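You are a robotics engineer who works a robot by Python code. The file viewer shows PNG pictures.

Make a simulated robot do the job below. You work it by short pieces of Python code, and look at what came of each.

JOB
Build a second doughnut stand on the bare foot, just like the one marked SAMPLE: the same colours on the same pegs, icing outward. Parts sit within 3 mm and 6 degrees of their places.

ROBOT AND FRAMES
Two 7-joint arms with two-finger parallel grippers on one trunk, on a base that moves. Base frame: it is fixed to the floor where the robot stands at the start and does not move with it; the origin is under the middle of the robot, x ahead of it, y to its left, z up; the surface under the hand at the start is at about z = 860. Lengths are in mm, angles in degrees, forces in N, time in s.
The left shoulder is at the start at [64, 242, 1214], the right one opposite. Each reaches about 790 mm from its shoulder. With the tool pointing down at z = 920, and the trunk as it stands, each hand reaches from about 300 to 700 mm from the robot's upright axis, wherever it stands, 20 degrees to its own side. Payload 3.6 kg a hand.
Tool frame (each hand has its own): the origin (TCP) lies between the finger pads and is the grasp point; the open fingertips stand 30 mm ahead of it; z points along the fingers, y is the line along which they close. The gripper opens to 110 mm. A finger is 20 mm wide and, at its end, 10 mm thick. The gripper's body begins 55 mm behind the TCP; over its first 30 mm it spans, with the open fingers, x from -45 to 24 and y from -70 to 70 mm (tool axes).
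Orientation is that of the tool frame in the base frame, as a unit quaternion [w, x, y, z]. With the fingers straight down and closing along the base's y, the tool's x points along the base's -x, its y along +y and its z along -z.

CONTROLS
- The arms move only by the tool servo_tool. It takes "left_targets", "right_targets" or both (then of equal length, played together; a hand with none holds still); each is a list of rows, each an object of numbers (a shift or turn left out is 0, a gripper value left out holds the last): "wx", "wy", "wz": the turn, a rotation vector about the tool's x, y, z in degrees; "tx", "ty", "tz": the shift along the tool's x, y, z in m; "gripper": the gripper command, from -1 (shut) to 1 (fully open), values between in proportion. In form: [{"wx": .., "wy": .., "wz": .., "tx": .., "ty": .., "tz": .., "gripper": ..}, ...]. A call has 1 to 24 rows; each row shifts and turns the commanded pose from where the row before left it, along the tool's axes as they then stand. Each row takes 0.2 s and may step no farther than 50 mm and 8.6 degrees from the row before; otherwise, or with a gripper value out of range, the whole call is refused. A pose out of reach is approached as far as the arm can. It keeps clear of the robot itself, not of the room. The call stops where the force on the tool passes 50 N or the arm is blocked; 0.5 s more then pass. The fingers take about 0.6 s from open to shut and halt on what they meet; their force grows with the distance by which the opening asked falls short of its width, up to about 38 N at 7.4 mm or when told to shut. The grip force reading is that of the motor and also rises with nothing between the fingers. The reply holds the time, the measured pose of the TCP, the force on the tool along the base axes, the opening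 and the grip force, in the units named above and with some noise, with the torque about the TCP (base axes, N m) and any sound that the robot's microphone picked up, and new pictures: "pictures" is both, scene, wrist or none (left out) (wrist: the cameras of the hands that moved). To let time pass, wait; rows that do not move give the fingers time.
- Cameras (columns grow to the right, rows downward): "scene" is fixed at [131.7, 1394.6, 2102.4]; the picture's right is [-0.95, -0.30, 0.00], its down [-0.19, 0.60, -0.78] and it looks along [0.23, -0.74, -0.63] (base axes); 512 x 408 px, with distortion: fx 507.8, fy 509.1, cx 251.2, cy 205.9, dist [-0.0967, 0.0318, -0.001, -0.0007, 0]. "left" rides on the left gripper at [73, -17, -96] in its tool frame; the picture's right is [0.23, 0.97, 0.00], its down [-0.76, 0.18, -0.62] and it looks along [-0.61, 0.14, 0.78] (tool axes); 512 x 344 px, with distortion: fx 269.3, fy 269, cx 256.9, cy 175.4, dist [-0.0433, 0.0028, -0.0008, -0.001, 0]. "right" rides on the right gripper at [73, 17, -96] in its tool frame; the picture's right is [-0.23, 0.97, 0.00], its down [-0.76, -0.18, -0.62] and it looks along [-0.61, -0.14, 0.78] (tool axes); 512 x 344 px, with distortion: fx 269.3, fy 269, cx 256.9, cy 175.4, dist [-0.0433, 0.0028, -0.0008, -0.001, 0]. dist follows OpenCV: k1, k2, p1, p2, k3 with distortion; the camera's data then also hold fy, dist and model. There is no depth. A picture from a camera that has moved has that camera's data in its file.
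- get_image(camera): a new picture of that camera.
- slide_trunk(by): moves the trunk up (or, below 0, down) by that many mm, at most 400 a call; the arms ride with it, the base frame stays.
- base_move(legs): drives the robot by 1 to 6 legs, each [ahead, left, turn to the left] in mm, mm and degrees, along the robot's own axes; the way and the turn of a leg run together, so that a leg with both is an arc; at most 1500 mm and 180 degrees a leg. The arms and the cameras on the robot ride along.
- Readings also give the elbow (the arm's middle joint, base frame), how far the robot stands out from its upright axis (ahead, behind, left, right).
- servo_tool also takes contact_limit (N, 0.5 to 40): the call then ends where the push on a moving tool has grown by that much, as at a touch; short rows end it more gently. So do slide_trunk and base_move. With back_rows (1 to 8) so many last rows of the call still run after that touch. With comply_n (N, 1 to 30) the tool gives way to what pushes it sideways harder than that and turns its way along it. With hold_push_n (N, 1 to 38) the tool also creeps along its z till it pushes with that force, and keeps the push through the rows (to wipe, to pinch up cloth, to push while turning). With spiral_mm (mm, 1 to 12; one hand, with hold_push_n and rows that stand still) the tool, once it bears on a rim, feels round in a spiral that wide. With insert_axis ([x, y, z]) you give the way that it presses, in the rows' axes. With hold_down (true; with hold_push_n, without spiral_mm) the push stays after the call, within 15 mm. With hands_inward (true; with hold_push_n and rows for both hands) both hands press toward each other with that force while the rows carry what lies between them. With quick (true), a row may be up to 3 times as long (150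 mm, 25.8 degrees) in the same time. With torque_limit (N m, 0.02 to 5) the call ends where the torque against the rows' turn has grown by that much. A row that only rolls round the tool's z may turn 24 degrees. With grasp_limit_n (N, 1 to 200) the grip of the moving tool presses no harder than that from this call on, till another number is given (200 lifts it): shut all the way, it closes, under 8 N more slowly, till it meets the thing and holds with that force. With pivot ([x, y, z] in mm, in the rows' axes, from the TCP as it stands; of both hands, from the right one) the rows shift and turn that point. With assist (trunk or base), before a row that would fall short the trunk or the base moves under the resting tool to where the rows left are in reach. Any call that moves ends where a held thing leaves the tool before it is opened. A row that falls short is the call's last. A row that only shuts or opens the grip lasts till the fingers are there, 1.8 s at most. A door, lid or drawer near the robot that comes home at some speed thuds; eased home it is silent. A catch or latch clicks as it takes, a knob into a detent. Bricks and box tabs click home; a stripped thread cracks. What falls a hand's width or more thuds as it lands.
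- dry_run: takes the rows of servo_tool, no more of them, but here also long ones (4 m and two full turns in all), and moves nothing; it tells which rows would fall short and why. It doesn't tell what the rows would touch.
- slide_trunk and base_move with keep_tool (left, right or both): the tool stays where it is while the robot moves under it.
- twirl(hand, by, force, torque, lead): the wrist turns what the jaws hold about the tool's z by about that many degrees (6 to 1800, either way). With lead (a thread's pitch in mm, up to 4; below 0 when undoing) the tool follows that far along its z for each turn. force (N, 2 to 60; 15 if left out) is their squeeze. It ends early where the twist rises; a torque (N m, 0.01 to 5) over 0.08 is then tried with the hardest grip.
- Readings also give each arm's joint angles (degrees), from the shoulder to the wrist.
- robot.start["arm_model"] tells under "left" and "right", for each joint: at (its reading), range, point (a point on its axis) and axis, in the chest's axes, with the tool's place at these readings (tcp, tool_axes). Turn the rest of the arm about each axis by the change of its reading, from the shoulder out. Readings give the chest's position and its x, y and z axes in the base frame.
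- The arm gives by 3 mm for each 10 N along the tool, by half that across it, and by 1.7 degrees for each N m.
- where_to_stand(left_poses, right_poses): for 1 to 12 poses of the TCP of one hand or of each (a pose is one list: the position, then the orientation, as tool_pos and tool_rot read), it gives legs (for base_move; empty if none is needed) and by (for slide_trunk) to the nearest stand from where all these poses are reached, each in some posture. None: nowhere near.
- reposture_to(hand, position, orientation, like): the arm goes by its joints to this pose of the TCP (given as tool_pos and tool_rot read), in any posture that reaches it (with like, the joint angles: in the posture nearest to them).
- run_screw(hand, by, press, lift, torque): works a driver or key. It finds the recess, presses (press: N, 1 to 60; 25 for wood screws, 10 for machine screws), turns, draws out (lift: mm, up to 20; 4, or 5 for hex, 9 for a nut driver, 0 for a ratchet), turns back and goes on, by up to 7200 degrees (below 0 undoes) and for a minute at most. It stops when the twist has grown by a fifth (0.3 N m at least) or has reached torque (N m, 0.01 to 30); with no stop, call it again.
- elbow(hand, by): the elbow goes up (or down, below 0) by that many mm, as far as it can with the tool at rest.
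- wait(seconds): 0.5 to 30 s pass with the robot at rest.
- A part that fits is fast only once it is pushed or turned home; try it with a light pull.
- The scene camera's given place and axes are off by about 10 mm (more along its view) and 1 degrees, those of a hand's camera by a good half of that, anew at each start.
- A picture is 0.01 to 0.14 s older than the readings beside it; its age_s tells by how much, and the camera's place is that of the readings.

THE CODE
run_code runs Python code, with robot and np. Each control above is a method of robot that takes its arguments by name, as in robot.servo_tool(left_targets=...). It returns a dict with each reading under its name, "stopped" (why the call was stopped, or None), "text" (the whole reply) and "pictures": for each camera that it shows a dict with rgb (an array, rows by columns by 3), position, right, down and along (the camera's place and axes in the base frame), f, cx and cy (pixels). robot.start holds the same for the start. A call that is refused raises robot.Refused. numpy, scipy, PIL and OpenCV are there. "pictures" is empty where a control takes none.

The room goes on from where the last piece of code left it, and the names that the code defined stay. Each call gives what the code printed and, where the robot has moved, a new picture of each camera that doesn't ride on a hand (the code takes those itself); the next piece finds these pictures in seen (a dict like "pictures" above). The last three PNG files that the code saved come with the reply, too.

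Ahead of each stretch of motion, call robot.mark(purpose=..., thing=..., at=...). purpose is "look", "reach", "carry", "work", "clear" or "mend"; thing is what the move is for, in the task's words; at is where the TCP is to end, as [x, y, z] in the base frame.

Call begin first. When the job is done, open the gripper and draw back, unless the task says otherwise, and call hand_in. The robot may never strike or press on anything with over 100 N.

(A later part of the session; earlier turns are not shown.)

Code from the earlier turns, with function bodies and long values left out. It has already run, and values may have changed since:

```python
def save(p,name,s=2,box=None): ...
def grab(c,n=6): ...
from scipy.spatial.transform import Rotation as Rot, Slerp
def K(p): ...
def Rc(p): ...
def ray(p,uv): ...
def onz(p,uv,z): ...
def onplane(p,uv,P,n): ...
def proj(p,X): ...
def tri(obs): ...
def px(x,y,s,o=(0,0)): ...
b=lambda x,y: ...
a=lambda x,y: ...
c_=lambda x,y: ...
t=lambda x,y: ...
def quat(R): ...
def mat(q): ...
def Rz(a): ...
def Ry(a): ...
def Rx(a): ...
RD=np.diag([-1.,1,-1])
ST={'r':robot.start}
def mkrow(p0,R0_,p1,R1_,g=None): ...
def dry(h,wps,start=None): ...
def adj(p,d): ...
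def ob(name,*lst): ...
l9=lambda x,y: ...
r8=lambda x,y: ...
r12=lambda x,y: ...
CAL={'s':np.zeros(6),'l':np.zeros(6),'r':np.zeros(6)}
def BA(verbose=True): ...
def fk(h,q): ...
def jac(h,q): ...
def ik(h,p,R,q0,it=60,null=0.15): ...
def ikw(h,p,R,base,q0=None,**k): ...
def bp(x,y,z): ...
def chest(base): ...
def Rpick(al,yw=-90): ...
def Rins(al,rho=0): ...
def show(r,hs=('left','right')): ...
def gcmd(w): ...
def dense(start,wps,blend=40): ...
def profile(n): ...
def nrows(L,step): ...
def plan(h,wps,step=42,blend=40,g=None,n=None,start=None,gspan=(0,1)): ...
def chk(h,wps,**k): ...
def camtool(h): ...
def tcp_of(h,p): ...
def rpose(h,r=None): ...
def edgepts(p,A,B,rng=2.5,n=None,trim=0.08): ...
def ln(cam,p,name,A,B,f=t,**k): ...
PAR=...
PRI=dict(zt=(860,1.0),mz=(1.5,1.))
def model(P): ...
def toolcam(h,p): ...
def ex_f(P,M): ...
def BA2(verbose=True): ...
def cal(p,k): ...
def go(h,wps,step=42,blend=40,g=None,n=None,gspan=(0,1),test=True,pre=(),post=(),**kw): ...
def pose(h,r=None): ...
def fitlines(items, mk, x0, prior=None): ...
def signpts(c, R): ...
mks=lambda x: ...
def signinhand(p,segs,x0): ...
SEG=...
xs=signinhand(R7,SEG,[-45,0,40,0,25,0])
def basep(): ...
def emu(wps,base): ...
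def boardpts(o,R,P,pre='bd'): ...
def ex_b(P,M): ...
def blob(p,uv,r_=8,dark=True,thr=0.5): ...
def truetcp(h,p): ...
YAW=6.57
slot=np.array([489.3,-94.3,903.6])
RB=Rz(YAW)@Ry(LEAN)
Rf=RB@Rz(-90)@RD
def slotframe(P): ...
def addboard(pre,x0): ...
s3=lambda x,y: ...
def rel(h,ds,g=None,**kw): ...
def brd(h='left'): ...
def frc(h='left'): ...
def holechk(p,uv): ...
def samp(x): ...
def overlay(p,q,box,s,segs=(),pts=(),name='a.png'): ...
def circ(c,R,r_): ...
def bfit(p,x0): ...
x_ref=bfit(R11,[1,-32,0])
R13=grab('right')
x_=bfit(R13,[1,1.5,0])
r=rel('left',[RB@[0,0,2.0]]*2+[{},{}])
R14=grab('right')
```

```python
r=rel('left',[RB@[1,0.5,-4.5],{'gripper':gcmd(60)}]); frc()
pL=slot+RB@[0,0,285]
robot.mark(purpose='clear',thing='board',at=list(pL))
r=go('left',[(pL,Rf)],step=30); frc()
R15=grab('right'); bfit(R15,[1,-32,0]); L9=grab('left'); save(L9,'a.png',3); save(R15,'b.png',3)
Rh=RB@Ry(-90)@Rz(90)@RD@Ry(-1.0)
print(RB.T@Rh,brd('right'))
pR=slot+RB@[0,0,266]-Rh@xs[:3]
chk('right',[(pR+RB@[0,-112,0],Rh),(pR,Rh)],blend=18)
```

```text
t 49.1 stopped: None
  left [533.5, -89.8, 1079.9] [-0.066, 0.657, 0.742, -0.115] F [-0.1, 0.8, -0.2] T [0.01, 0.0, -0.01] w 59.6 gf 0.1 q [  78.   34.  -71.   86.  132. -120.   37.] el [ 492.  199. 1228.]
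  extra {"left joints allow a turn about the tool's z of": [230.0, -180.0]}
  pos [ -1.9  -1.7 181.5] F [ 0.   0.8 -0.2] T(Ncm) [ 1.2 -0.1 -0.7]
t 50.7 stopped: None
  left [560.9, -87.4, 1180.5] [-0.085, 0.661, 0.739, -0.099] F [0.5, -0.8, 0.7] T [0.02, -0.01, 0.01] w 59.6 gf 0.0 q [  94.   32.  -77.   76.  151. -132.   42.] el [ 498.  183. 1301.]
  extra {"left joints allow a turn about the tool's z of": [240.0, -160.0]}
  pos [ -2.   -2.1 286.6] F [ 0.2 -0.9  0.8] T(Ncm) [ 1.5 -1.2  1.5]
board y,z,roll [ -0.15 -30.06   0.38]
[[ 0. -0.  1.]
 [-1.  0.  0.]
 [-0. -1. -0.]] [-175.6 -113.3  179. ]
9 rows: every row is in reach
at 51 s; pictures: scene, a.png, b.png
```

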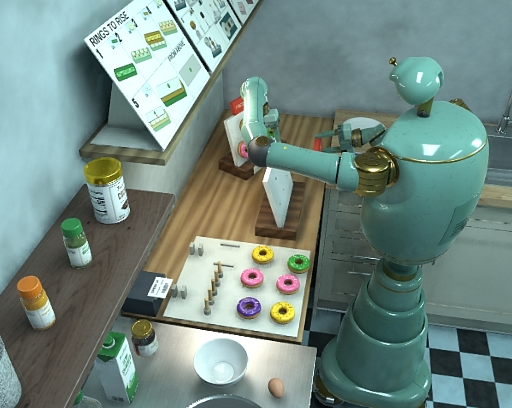

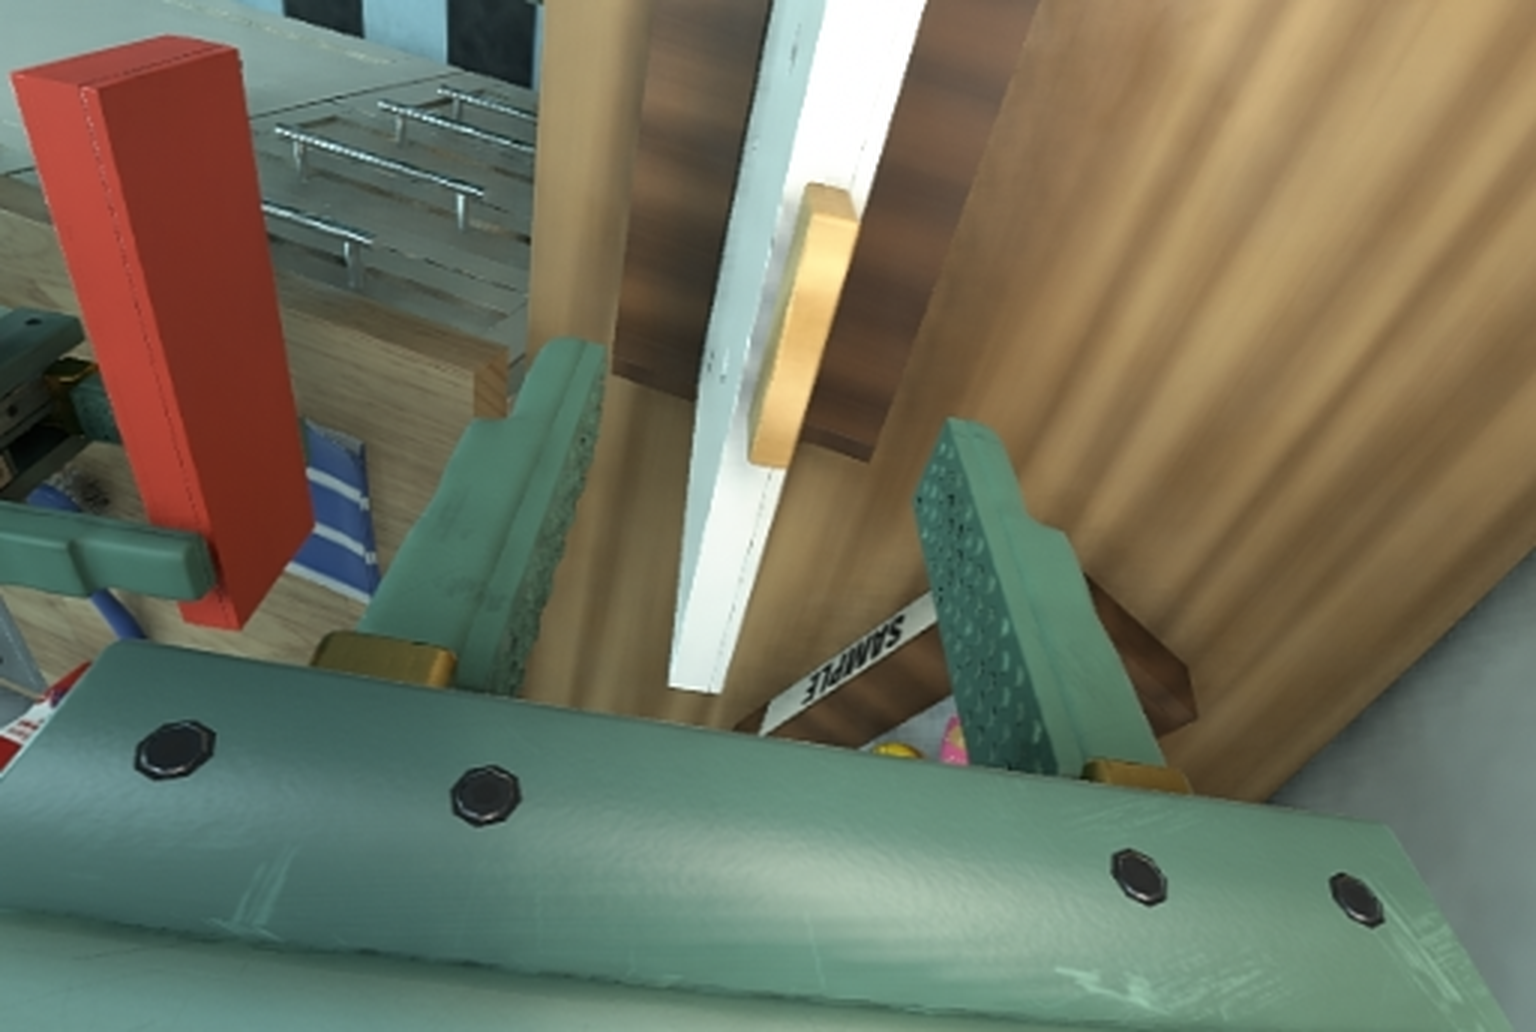

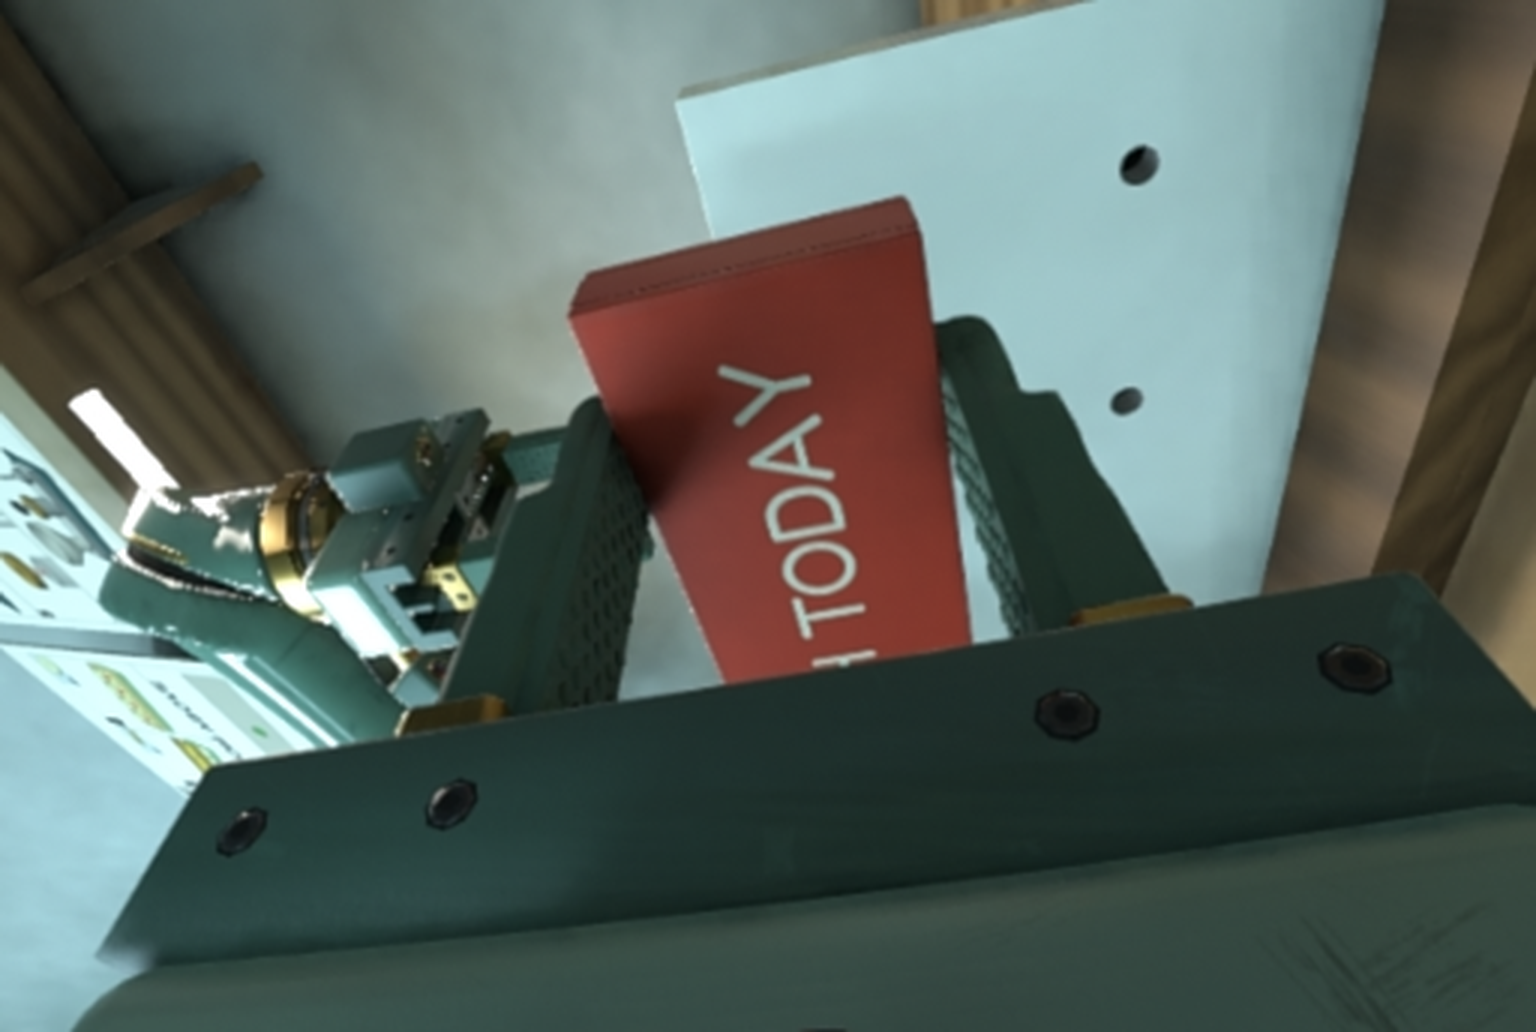

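```python
addboard('C',[0,0.5,-32,0,0.8,0]); PRI.update(Cx=(0,0.7),Ca=(0,0.1),Cc=(0,0.1))
for n,A,B in [('CTR-CTL',(718,440),(668,688)),('CTRb-CTLb',(928,4),(864,200)),('CTRb-CTLb',(786,470),(721,692)),('CTR-CTRb',(668,688),(721,693)),('CTR-CTL',(824,4),(782,170)),('fBR-fBL',(965,180),(869,460)),('fFR-fBR',(612,375),(692,400)),('fFR-fBR',(802,440),(869,461)),('CtTRb-CtTLb',(860,225),(786,465))]:
    if A!=(718,440): ln('l',L9,n,A,B)
for n,A,B in [('CTR-CTL',(675,101),(710,235)),('CBR-CTR',(679,99),(1090,3)),('oFR-oFL',(1384,5),(1259,590))]: ln('r',R15,n,A,B,rng=1.5)
ob('Clr',('r',R15,blob(R15,t(1139,164),10,thr=0.35)[0]));ob('Clm',('r',R15,blob(R15,t(1126,400),10,thr=0.45)[0]))
X=BA2()
q=cal(L9,'l')
for uv in [(809,218),(860,224),(752,462),(785,467)]: print(RB.T@(onplane(q,t(*uv),X['CtTL'],RB[:,2])-slot))
print([RB.T@(X[k]-slot) for k in ['CtTL','CtTLb','CtTR','CtTRb']])
tp,tR=truetcp('right',R15)
mkw=lambda x:{k:tp+tR@v for k,v in mks(x).items()}
it=[(cal(R15,'r'),edgepts(R15,t(*A),t(*B)),*n.split('-')) for n,A,B in SEG]
for n,A,B in [('BR-BL',(10,75),(150,520)),('FR0-FL0',(240,50),(312,520)),('BR-BR0',(184,620),(240,631)),('BR0-FR0',(240,631),(314,530)),('BL-FL',(10,74),(152,33)),('FL-FL0',(152,33),(238,48))]: it.append((q,edgepts(L9,t(*A),t(*B)),*n.split('-')))
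xs2=fitlines(it,mkw,xs,[30,.5,30,2,30,2])
```

```text
s [-8.93 -3.69  3.95  0.53 -0.5  -0.02] +- [3.67 3.31 3.   0.1  0.12 0.1 ]
l [ 0.87 -1.87 -1.6  -0.03 -0.17 -0.1 ] +- [0.23 0.4  0.6  0.08 0.07 0.06]
r [-3.08  2.25 -5.67 -0.49  0.19  0.4 ] +- [0.25 0.38 0.57 0.08 0.07 0.06]
nuis [[ 0.03 -0.2  -0.69 -0.15  0.03 -0.03]
 [-0.97  0.56 -0.91 -0.04 -0.02 -0.01]
 [ 0.64  0.5  -0.36 -0.02  0.05  0.06]
 [ 0.34 -0.15 -0.13  0.    0.01 -0.04]
 [-0.12 -0.08 -0.87 -0.   -0.02 -0.01]
 [ 0.22  0.01 -0.1   0.    0.04  0.01]
 [ 0.56  0.09 -0.23  0.01  0.03  0.01]
 [ 0.45 -0.5   0.11  0.05  0.08 -0.02]]
fx 489.21(0.35), fy -94.98(0.39), fyaw 6.57(0.06), ffront -59.15(0.15), fback 90.42(0.18), fhl 151.85(0.25), ftop 904.39(0.50), shw 11.29(0.06), shl 140.09(0.30), zt 859.95(0.54), sx 695.47(0.46), sy -89.50(0.46), syaw 9.33(0.13), shh 27.41(0.12), sl 79.79(0.33), st 16.94(0.28), mx 348.11(0.42), my 90.06(0.36), myaw 6.62(0.06), mw 377.88(0.46), md 417.40(0.70), mz 6.61(0.34), pw 9.56(0.10), po 55.56(0.26), pz 29.34(0.52), bx 714.69(0.53), by 322.26(0.42), byaw 6.47(0.08), blean -0.03(0.09), bh 235.79(0.42), bw 139.79(0.25), bt 17.84(0.10), th 21.77(0.40), tt 9.69(0.32), tw 29.19(0.27), hs 90.05(0.30), h1 95.66(0.43), h2 181.40(0.66), Ax 1.80(0.26), Ay 5.36(0.93), Az 18.10(0.27), Aa -0.02(0.14), Ab -0.34(0.11), Ac -0.09(0.16), Cx 0.27(0.67), Cy -0.34(0.74), Cz -31.82(0.52), Ca 0.01(0.09), Cb 1.08(0.19), Cc -0.04(0.08)
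peg0 [610.1 300.1 930.4]; peg1 [605.2 339.5 930.5]; peg2 [601.3 379.7 929.9]; peg3 [596.6 419.4 930. ]; peg4 [592.  459.4 930.8]
BAD ['bdBL/s [-0.1  0.8]', 'bdtBL/l [-0.6 -0.8]', 'fFL-fBL/r 0.11~0.75', 'oBR-oBL/r -0.31~0.17', 'sBR-sBL/r 0.62~0.74', 'fFR-fFL/r -0.36~1.01', 'oBR-oBL/r 0.33~0.07', 'sFR-sBR/s -0.36~0.58', 'sFR0-sBR0/r 0.20~0.70', 'fBR-fBL/l -0.02~0.73', 'bdTR-bdTL/r 0.51~0.30', 'bdTR-bdTL/l 0.19~0.63']
[ -0.3  26.4 226.5]
[  9.5  27.6 226.5]
[  0.9 -30.8 226.5]
[  8.7 -30.4 226.5]
[array([ -0.1,  28.2, 226.5]), array([  9.6,  28.2, 226.3]), array([ -0.1, -30.2, 226.5]), array([  9.6, -30.2, 226.3])]
   FR FL 0.18~0.27;   BR BL -0.11~0.04;   BR BL -0.20~1.16;   FR0 BR0 -0.25~0.05;   FR BR -0.56~0.52;   BR BR0 0.24~0.27;   BR BL -0.38~0.21;   FR0 FL0 -0.13~0.25;   BR BR0 0.44~0.08;   BR0 FR0 0.66~0.12;   BL FL 1.21~0.10;   FL FL0 1.49~0.36;
 fit [-48.36  -0.23  23.94   0.54   0.21   0.04] +- [0.11 0.14 0.18 0.39 0.19 0.15]
at 51 s; pictures: none, as the robot has not moved
```

```python
OC=(X['CBL']+X['CBRb'])/2; RC=Rz(PAR['fyaw'])@Ry(15+PAR['Cb'])
def brd(h='left'): return RC.T@(pose(h)[0]-OC)
def frc(h='left'):
    F=ST['r'].get(h+'_mean force',ST['r'][h+'_wrist_force'])
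    print('  pos',brd(h),'F',RC.T@np.array(F),'T(Ncm)',100*RC.T@np.array(ST['r'][h+'_ft_torque']))
pL,RL=pose('left')
Rh=RB@Ry(-90)@Rz(90)@RD@Ry(-0.3)
pR=pL+RB@[0,0,-19]-Rh@xs2[:3]
robot.mark(purpose='carry',thing='FRESH TODAY sign',at=list(pR))
r=go('right',[(pR+RB@[0,-115,0],Rh),(pR,Rh)],blend=18,step=28); frc('right')
R16=grab('right');L10=grab('left'); save(L10,'a.png',3); save(R16,'b.png',3)
tp,tR=pose('right');pL,RL=pose('left');print('sign in left',RL.T@(tp+tR@xs2[:3]-pL))
```

```text
t 53.7 stopped: None
  right [539.1, -139.5, 1167.9] [-0.457, 0.591, -0.529, 0.403] F [0.1, 0.1, -0.7] T [-0.01, 0.0, -0.04] w 55.0 gf 17.5 q [ 54.   5. -63. 103.  21. -69. -24.] el [ 168. -351. 1104.]
  extra {"right joints allow a turn about the tool's z of": [70.0, -260.0]}
  pos [-31.  -49.5 297. ] F [ 0.3  0.1 -0.6] T(Ncm) [ 0.2  0.1 -4.1]
sign in left [-0.1 -0.1 19.4]
at 54 s; pictures: scene, a.png, b.png
```

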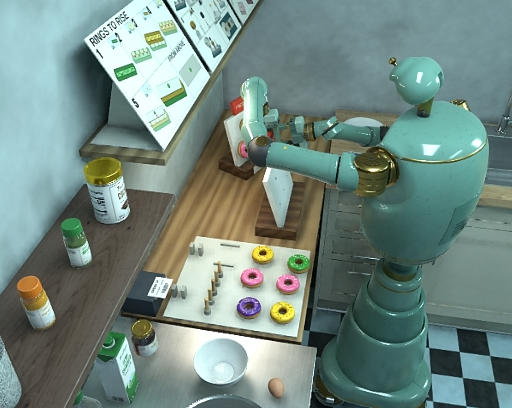

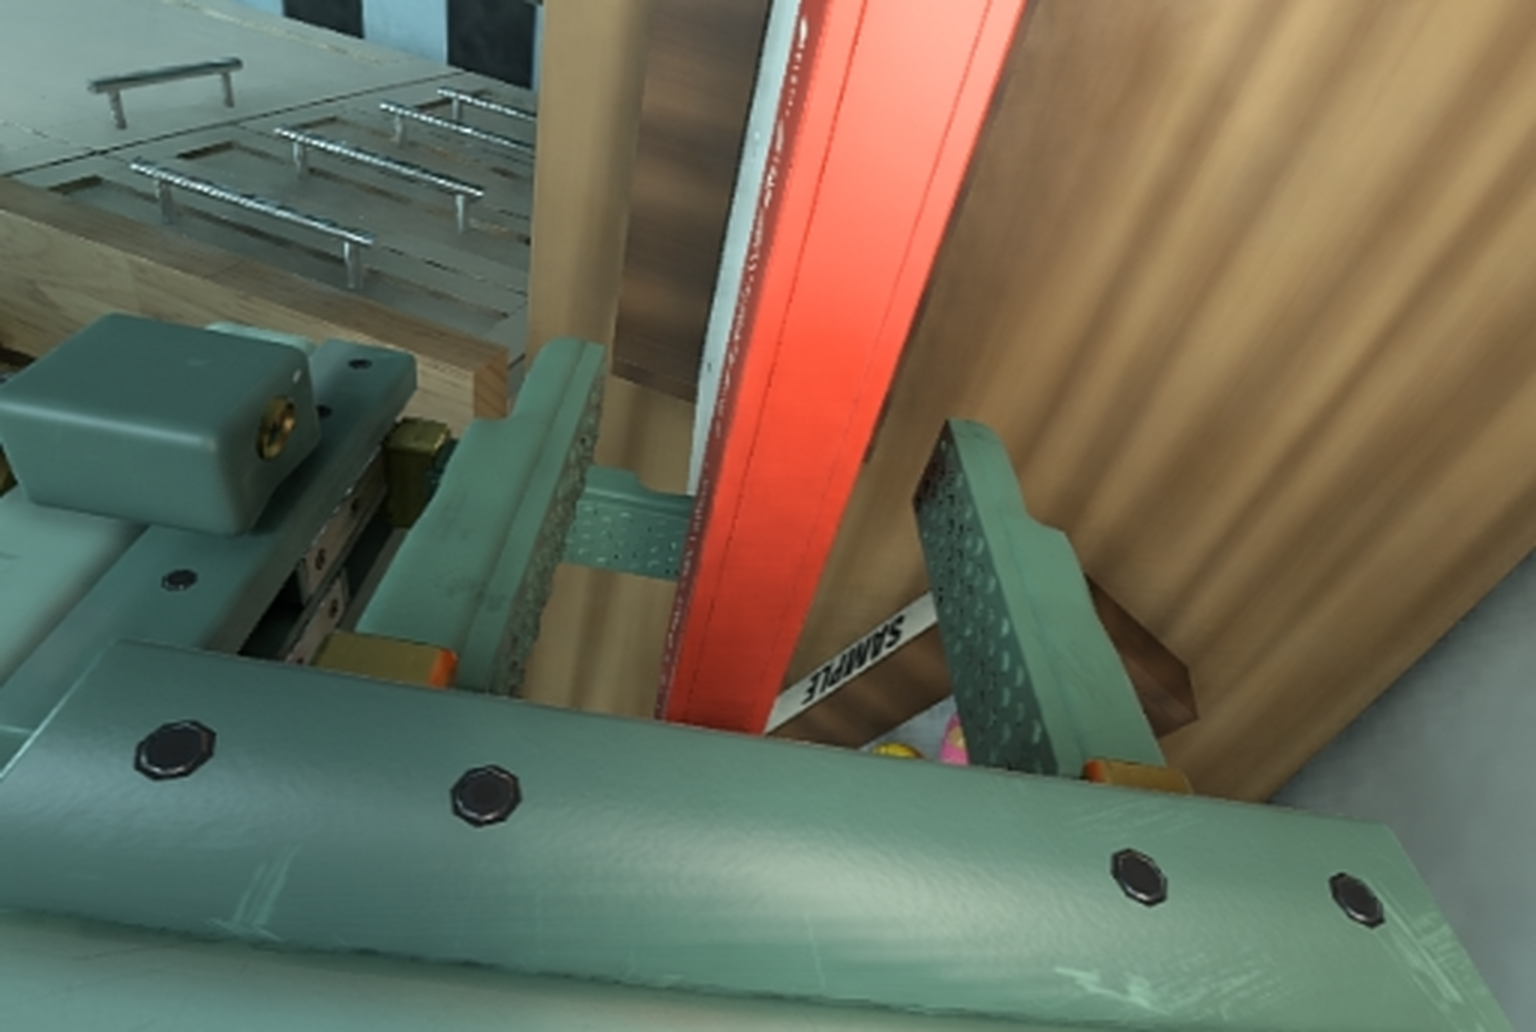

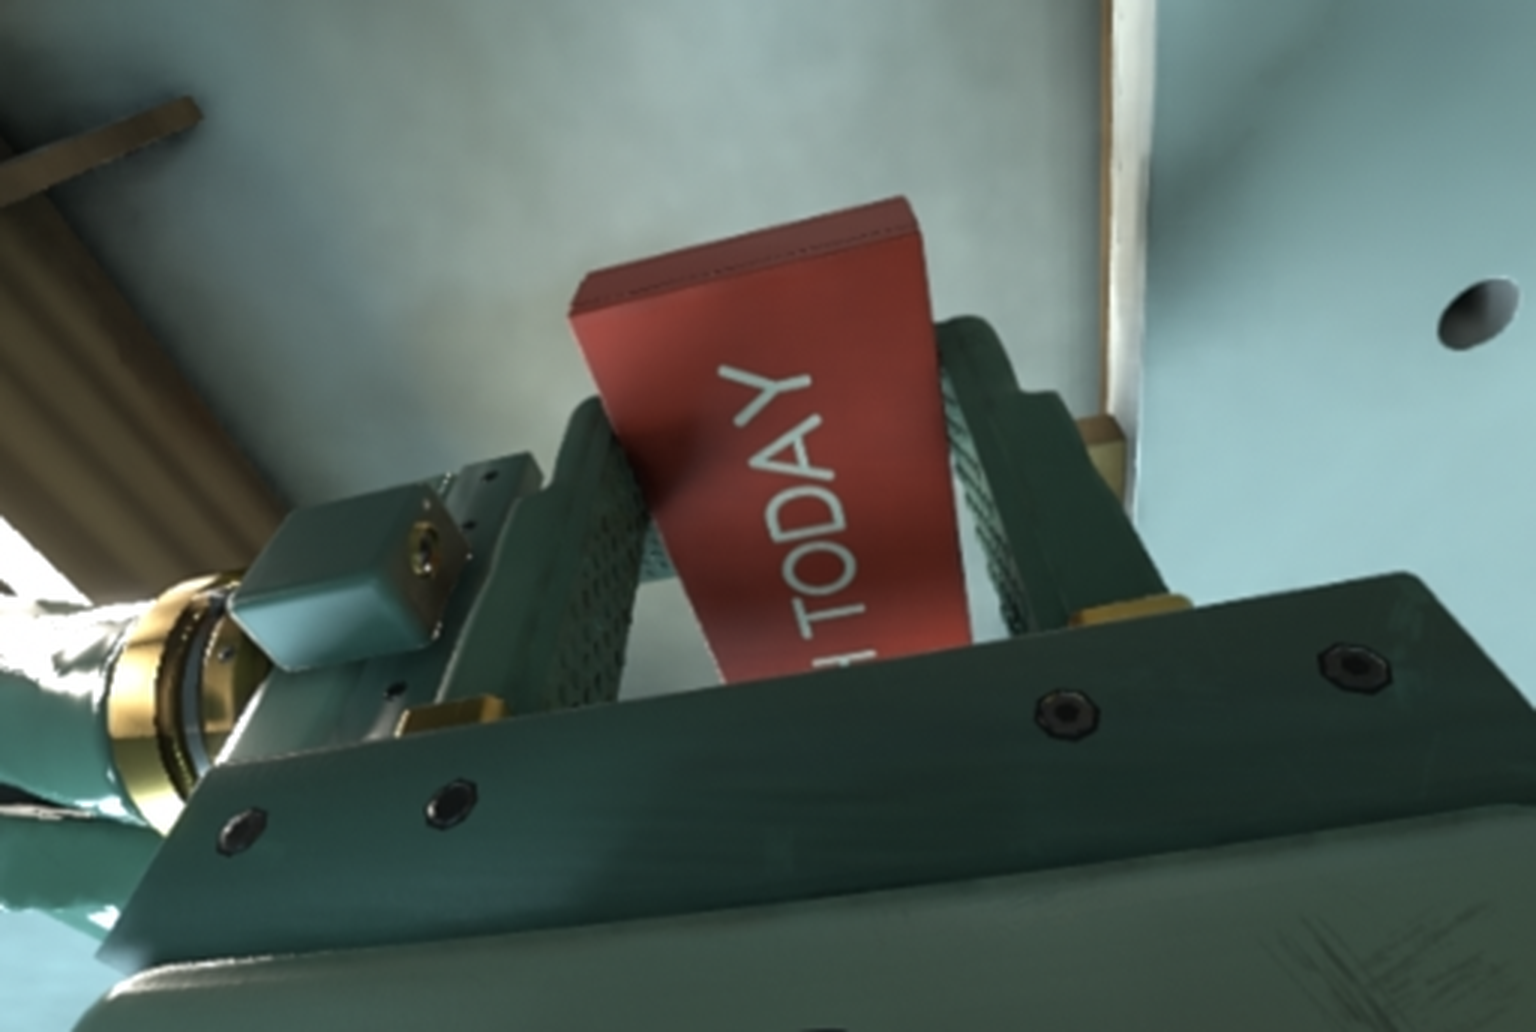

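```python
r=show(robot.servo_tool(left_targets=[{'gripper':-1}],grasp_limit_n=25))
assert 13<r['left_gripper_width']<21
pV=OC+RC@[-95,-50,265]
robot.mark(purpose='clear',thing='FRESH TODAY sign',at=list(pV))
p,R=pose('right')
r=go('right',[(p+RC@[-35,0,0],R),(pV,R)],pre=[{'gripper':gcmd(70)}],g=110,gspan=(0.6,1),step=22,blend=15); frc('right');frc()
R17=grab('right');L11=grab('left'); save(L11,'a.png',3); save(R17,'b.png',3)
```

```text
t 55.9 stopped: None
  left [562.6, -86.9, 1180.2] [-0.086, 0.662, 0.738, -0.097] F [-1.3, 0.3, -0.5] T [-0.05, 0.05, -0.04] w 17.8 gf 22.2 q [  94.   32.  -77.   76.  151. -132.   41.] el [ 495.  179. 1303.]
  right [539.6, -139.8, 1167.5] [-0.457, 0.591, -0.529, 0.403] F [1.3, 0.2, -1.4] T [-0.01, 0.04, -0.03] w 55.0 gf 17.8 q [ 54.   5. -63. 103.  21. -69. -24.] el [ 168. -351. 1104.]
  extra {'left_mean force': [-0.55, -0.08, 0.11], 'right_mean force': [0.61, 0.1, -0.8], "left joints allow a turn about the tool's z of": [240.0, -160.0]}
t 57.7 stopped: None
  right [469.2, -147.6, 1155.3] [-0.457, 0.592, -0.528, 0.403] F [0.4, -0.6, 0.1] T [0.01, -0.01, 0.03] w 110.1 gf 0.0 q [ 47.  12. -63. 120.  20. -78. -22.] el [ 126. -372. 1076.]
  extra {"right joints allow a turn about the tool's z of": [80.0, -270.0]}
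  pos [-95.4 -49.9 265.8] F [ 0.3 -0.6  0.2] T(Ncm) [ 0.  -1.1  3.1]
  pos [ -6.2  -0.6 317. ] F [-0.3 -0.7  0.7] T(Ncm) [-0.6  2.   2.9]
at 58 s; pictures: scene, a.png, b.png
```

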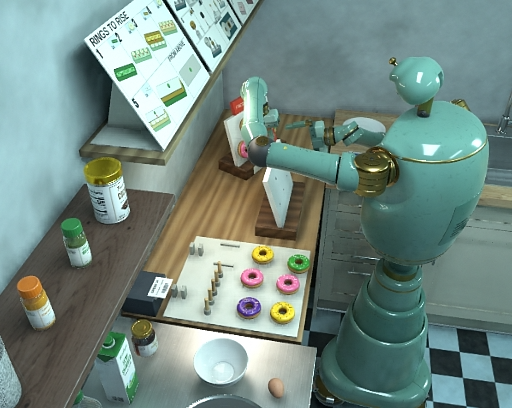

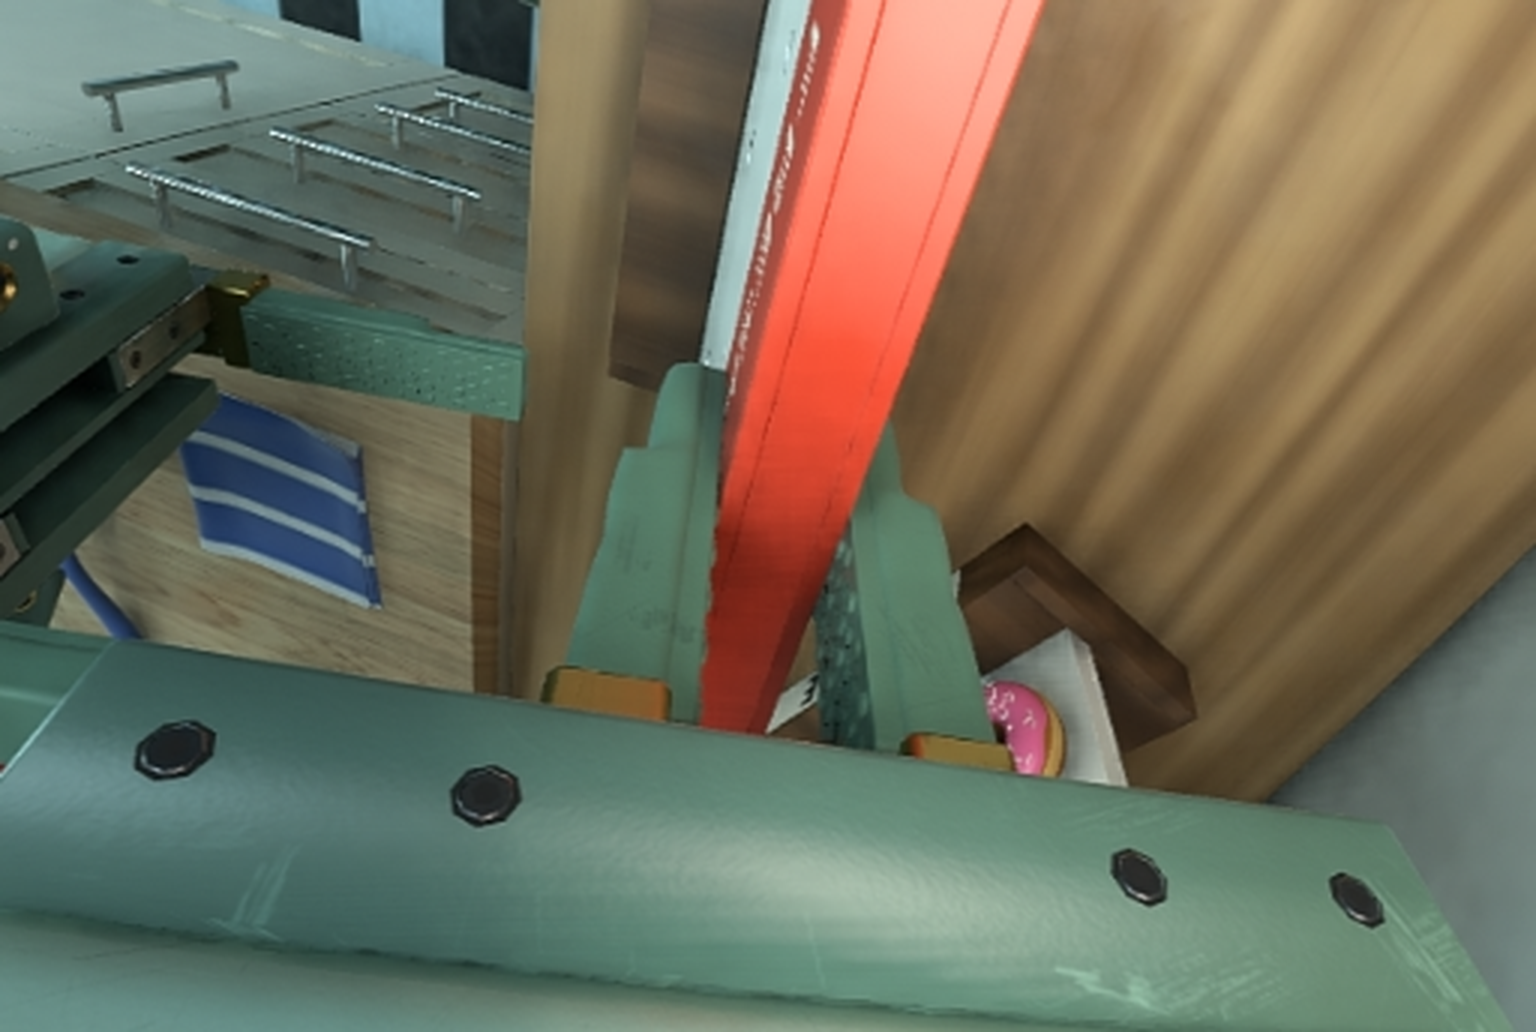

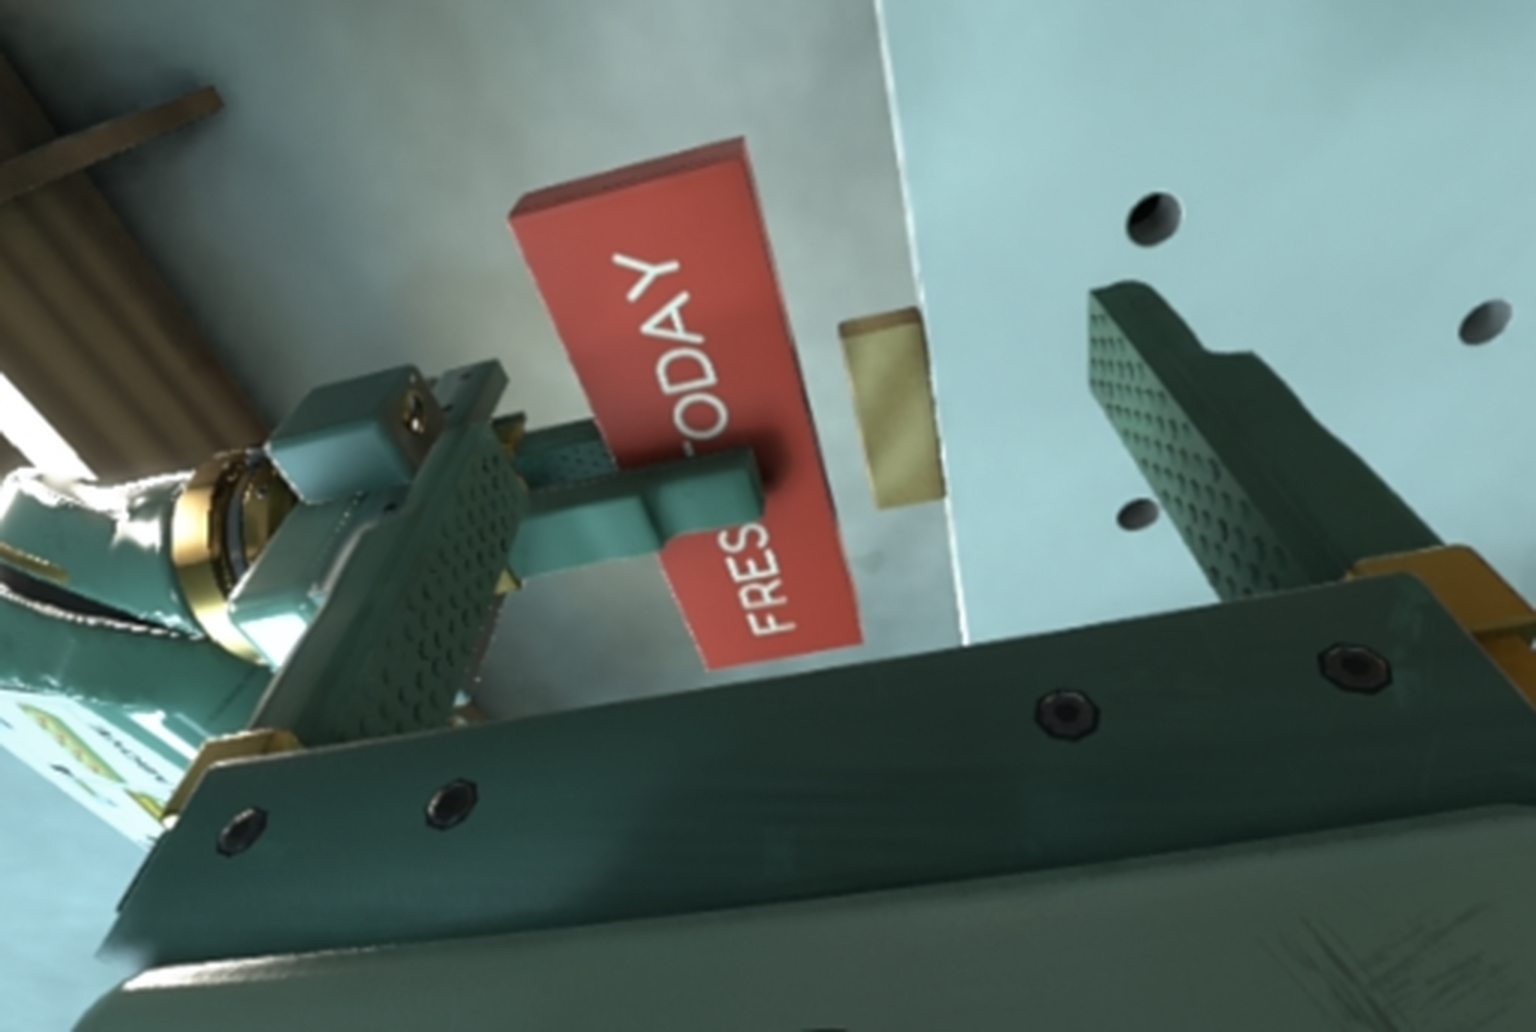

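```python
for k,uv in (('ur',(1154,218)),('lm',(1485,321))): ob('C'+k,('r',R17,blob(R17,t(*uv),13,thr=0.35)[0]))
ob('Cul',('r',R17,t(1138,513))); ob('Cur',('r',R16,t(1478,313)))
for n,A,B in [('CtBL-CtTL',(877,509),(944,498)),('CtTR-CtTL',(840,338),(877,509)),('CtBRb-CtTRb',(838,323),(917,305))]: ln('r',R17,n,A,B)
X=BA2(False); print({k:round(PAR[k],2) for k in ['bh','th','tw','tt','hs','h1','h2','Cx','Cy','Cz','Ca','Cb','Cc']},CAL)
OC=(X['CBL']+X['CBRb'])/2; RC=Rz(PAR['fyaw'])@Ry(15+PAR['Cb'])
def signpts(c,R):
    M={}
    for a_,y in (('F',1),('B',-1)):
        for b_,x in (('L',-1),('R',1)):
            M[a_+b_]=c+R@[x*79.9,y*27.45,-8.9];M[a_+b_+'0']=c+R@[x*79.9,y*27.45,8.9]
    return M
RSG=Ry(-90)@Rz(90)@RD
def mkg(x):
    R=RC@Rot.from_rotvec(x[3:6],degrees=True).as_matrix(); return signpts(OC+RC@x[:3]+R@[0,0,27.45],R@RSG)
QR=cal(R17,'r')
def sfit(p,x0):
    x=np.array(x0,float)
    for rng in (4,1.5):
        M=mkg(x); it=[]
        for A,B,f0,f1 in [('FR','FL',0,1),('BR','BL',0,.42),('BR','BL',.75,1),('FL','BL',0,1),('FR0','BR0',0,1)]:
            it.append((QR,edgepts(p,proj(QR,M[A]*(1-f0)+M[B]*f0),proj(QR,M[A]*(1-f1)+M[B]*f1),rng=rng),A,B))
        x0=np.array([x0[0],x[1],x[2],x[3],x0[4],x0[5]]); x=fitlines(it,mkg,x0,[0.7,20,20,5,.3,.3])
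    return x
pL,RL=pose('left'); print(Rot.from_matrix(RC.T@RL@(Rz(-90)@RD).T).as_rotvec(degrees=True)*10,RC.T@(pL+RL@[0,0,47]-OC))
xg=sfit(R17,[-5.8,-1,270,0,-1.1,0])
```

```text
{'bh': np.float64(235.75), 'th': np.float64(21.52), 'tw': np.float64(29.22), 'tt': np.float64(9.71), 'hs': np.float64(89.89), 'h1': np.float64(95.8), 'h2': np.float64(181.19), 'Cx': np.float64(0.12), 'Cy': np.float64(-0.64), 'Cz': np.float64(-32.12), 'Ca': np.float64(-0.02), 'Cb': np.float64(1.17), 'Cc': np.float64(-0.05)} {'s': array([-9. , -3.6,  4.5,  0.5, -0.5, -0. ]), 'l': array([ 0.9, -1.9, -1.4, -0. , -0.2, -0.1]), 'r': array([-3.1,  2.1, -5.6, -0.5,  0.2,  0.4])}
[ -1.2 -12.7  -3. ] [ -5.5  -0.5 270.4]
   FR FL 0.43~0.64;   BR BL 0.07~0.30;   BR BL -0.42~0.05;   FL BL -0.21~0.12;   FR0 BR0 0.12~0.23;
 fit [ -9.54  -2.02 267.91  -0.84  -0.9    1.92] +- [0.63 0.21 0.21 0.18 0.36 0.35]
   FR FL 0.36~0.57;   BR BL 0.10~0.40;   BR BL -0.53~0.63;   FL BL -0.19~0.10;   FR0 BR0 0.10~0.18;
 fit [ -9.76  -1.99 268.01  -0.65  -0.93   1.86] +- [0.61 0.21 0.22 0.21 0.34 0.35]
at 58 s; pictures: none, as the robot has not moved
```

```python
def sfit(p,x0):
    M=mkg(np.array(x0,float)); out={}
    for nm,A,B,f0,f1,ax_ in [('bot','FR','FL',0,1,2),('top','BR','BL',0,.42,2),('top2','BR','BL',.75,1,2),('left','FL','BL',0,1,1),('right0','FR0','BR0',0,1,1),('right','FR','BR',0,1,1)]:
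        e=edgepts(p,proj(QR,M[A]*(1-f0)+M[B]*f0),proj(QR,M[A]*(1-f1)+M[B]*f1),rng=3)
        n_=M['FR0']-M['FR']; w=np.array([RC.T@(onplane(QR,u,M[A],n_)-OC) for u in e]); out[nm]=round(float(np.median(w[:,ax_])),2)
    print(out,'centre y',(out['left']+out['right0'])/2); return out
sfit(R17,[-5.8,-1,269,0,-1.2,-0.2])
# depth from the left camera: front face of the board against the tool
q=cal(L11,'l'); tp,tR=truetcp('left',L11)
e=edgepts(L11,t(766,4),t(700,350)); print('slot front edge x', np.mean([(Rz(YAW).T@(onz(q,u,PAR['ftop'])-X['oFL']))[0] for u in e]), RC.T@(tp-OC))
q=cal(L9,'l');e=edgepts(L9,t(770,4),t(703,350)); print('slot front edge x L9', np.mean([(Rz(YAW).T@(onz(q,u,PAR['ftop'])-X['oFL']))[0] for u in e]), RC.T@(truetcp('left',L9)[0]-OC))
print([RC.T@(onplane(QR,t(*u),X['CtTL'],RC[:,0])-OC) for u in [(877,509),(944,498),(840,338),(919,321)]])
```

```text
{'bot': 268.71, 'top': 324.03, 'top2': 323.63, 'left': 76.73, 'right0': -81.13, 'right': -80.73} centre y -2.1999999999999957
slot front edge x 0.34594411740196296 [ -6.6  -0.9 317.3]
slot front edge x L9 1.3837158606977078 [ -7.3  -1.  318. ]
[array([ -4.8,  28.6, 257.2]), array([ -4.8,  29. , 236.9]), array([ -4.8, -29.5, 257.7]), array([ -4.8, -29.6, 237.2])]
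at 58 s; pictures: none, as the robot has not moved
```

```python
RfC=RC@Rz(-90)@RD
robot.mark(purpose='carry',thing='FRESH TODAY sign',at=list(OC+RC@[0,0,284]))
r=go('left',[(OC+RC@[0.2,0.9,308.5],RfC)],n=3); frc()
R18=grab('right');L12=grab('left'); sfit(R18,[0,0,260,0,0,0]); save(R18,'b.png',6,(160,30,360,240))
tp,tR=truetcp('left',L12);print(RC.T@(tp-OC),RC.T@(rpose('left')[0]-OC))
```

```text
t 58.5 stopped: None
  left [565.9, -84.0, 1169.2] [-0.094, 0.657, 0.741, -0.104] F [0.1, 0.2, 0.9] T [0.0, -0.01, 0.03] w 17.8 gf 23.0 q [  93.   32.  -77.   75.  150. -132.   40.] el [ 500.  183. 1292.]
  extra {"left joints allow a turn about the tool's z of": [230.0, -160.0]}
  pos [ -0.1   2.5 307. ] F [-0.1  0.2  0.9] T(Ncm) [-0.9 -1.   2.8]
{'bot': 259.46, 'top': 314.25, 'top2': 314.39, 'left': 80.76, 'right0': -77.76, 'right': -81.86} centre y 1.5
[ -0.1   2.3 305.9] [ -0.2   2.7 308.1]
at 59 s; pictures: scene, b.png
```

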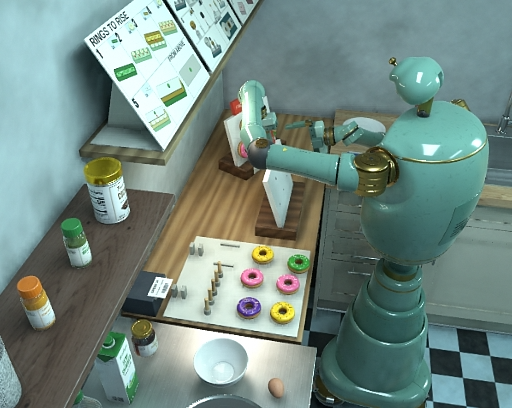

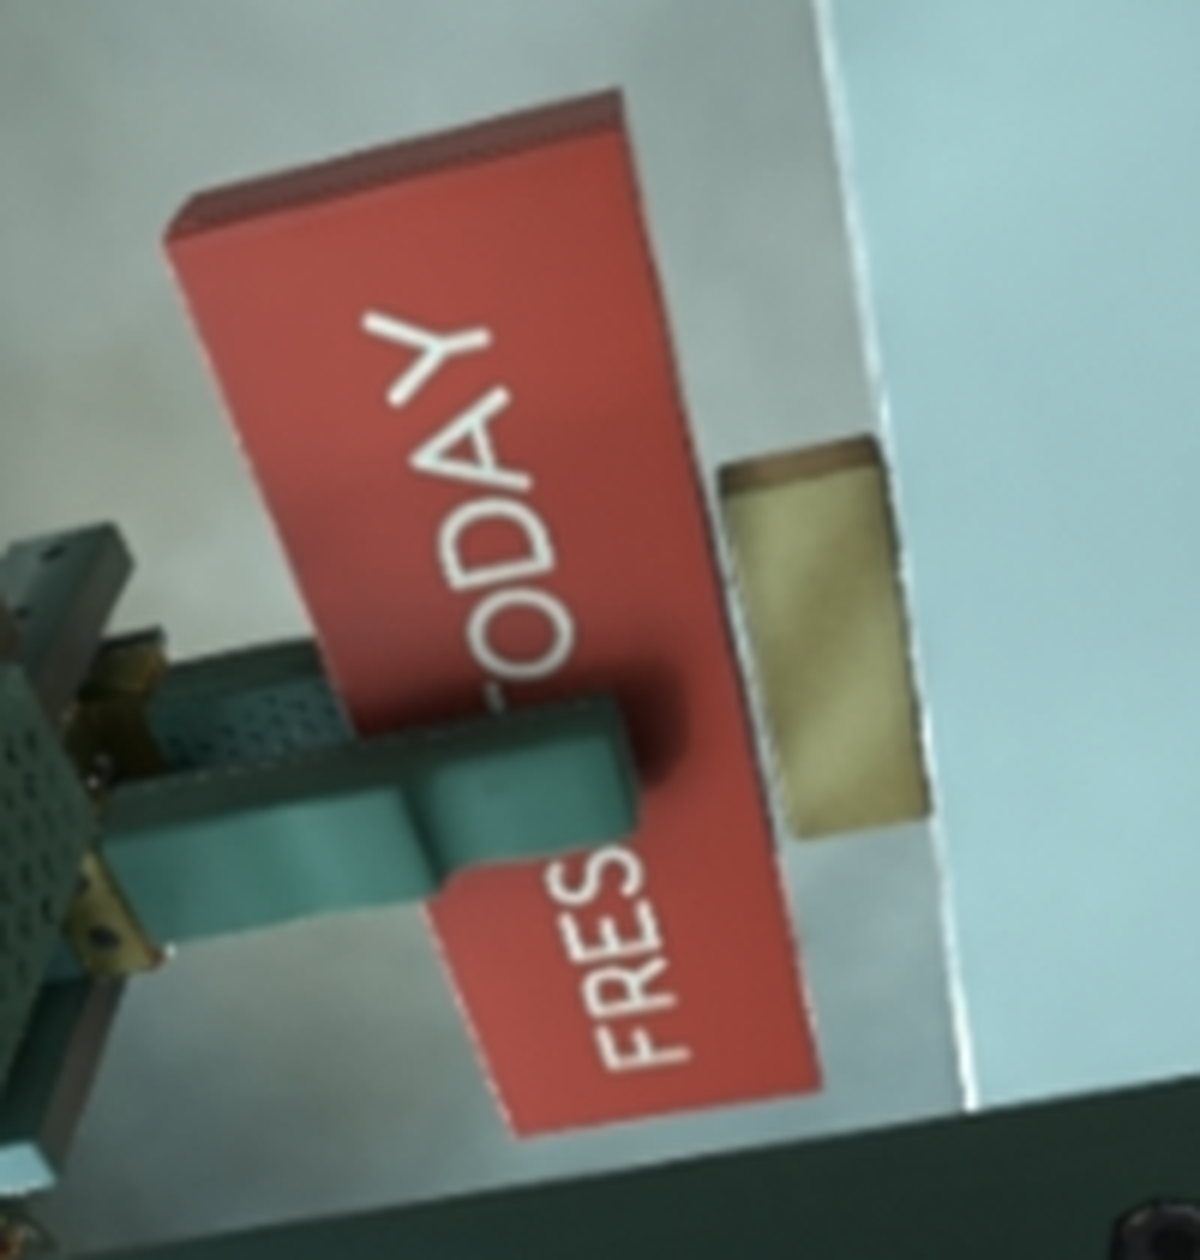

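```python
r=rel('left',[RC@[0,-1.8,-0.5]]+[RC@[0,0,-3]]*9,contact_limit=6); frc()
R19=grab('right'); sfit(R19,[0,0,brd()[2]-47.5,0,0,0]); save(R19,'b.png',6,(160,30,360,240))
```

```text
t 61.3 stopped: stopped in row 10 (left hand): the force on the tool changed by as much as was asked; the commanded pose now lies on the row's line, as far along as the tool got
  left [559.7, -85.9, 1145.8] [-0.094, 0.657, 0.74, -0.107] F [-0.3, -1.1, 1.1] T [-0.18, 0.09, 0.03] w 17.8 gf 22.4 q [  88.   32.  -74.   77.  146. -131.   40.] el [ 499.  182. 1274.]
  extra {"left joints allow a turn about the tool's z of": [240.0, -160.0], 'stopped in row 10 (left hand)': "the force on the tool changed by as much as was asked; the commanded pose now lies on the row's line, as far along as the tool got"}
  pos [  0.2   0.8 283.9] F [-0.7 -1.1  0.9] T(Ncm) [-17.   11.   -1.8]
{'bot': 236.33, 'top': 290.61, 'top2': 290.15, 'left': 79.73, 'right0': -78.88, 'right': -78.73} centre y 0.42500000000000426
at 61 s; pictures: scene, b.png
```

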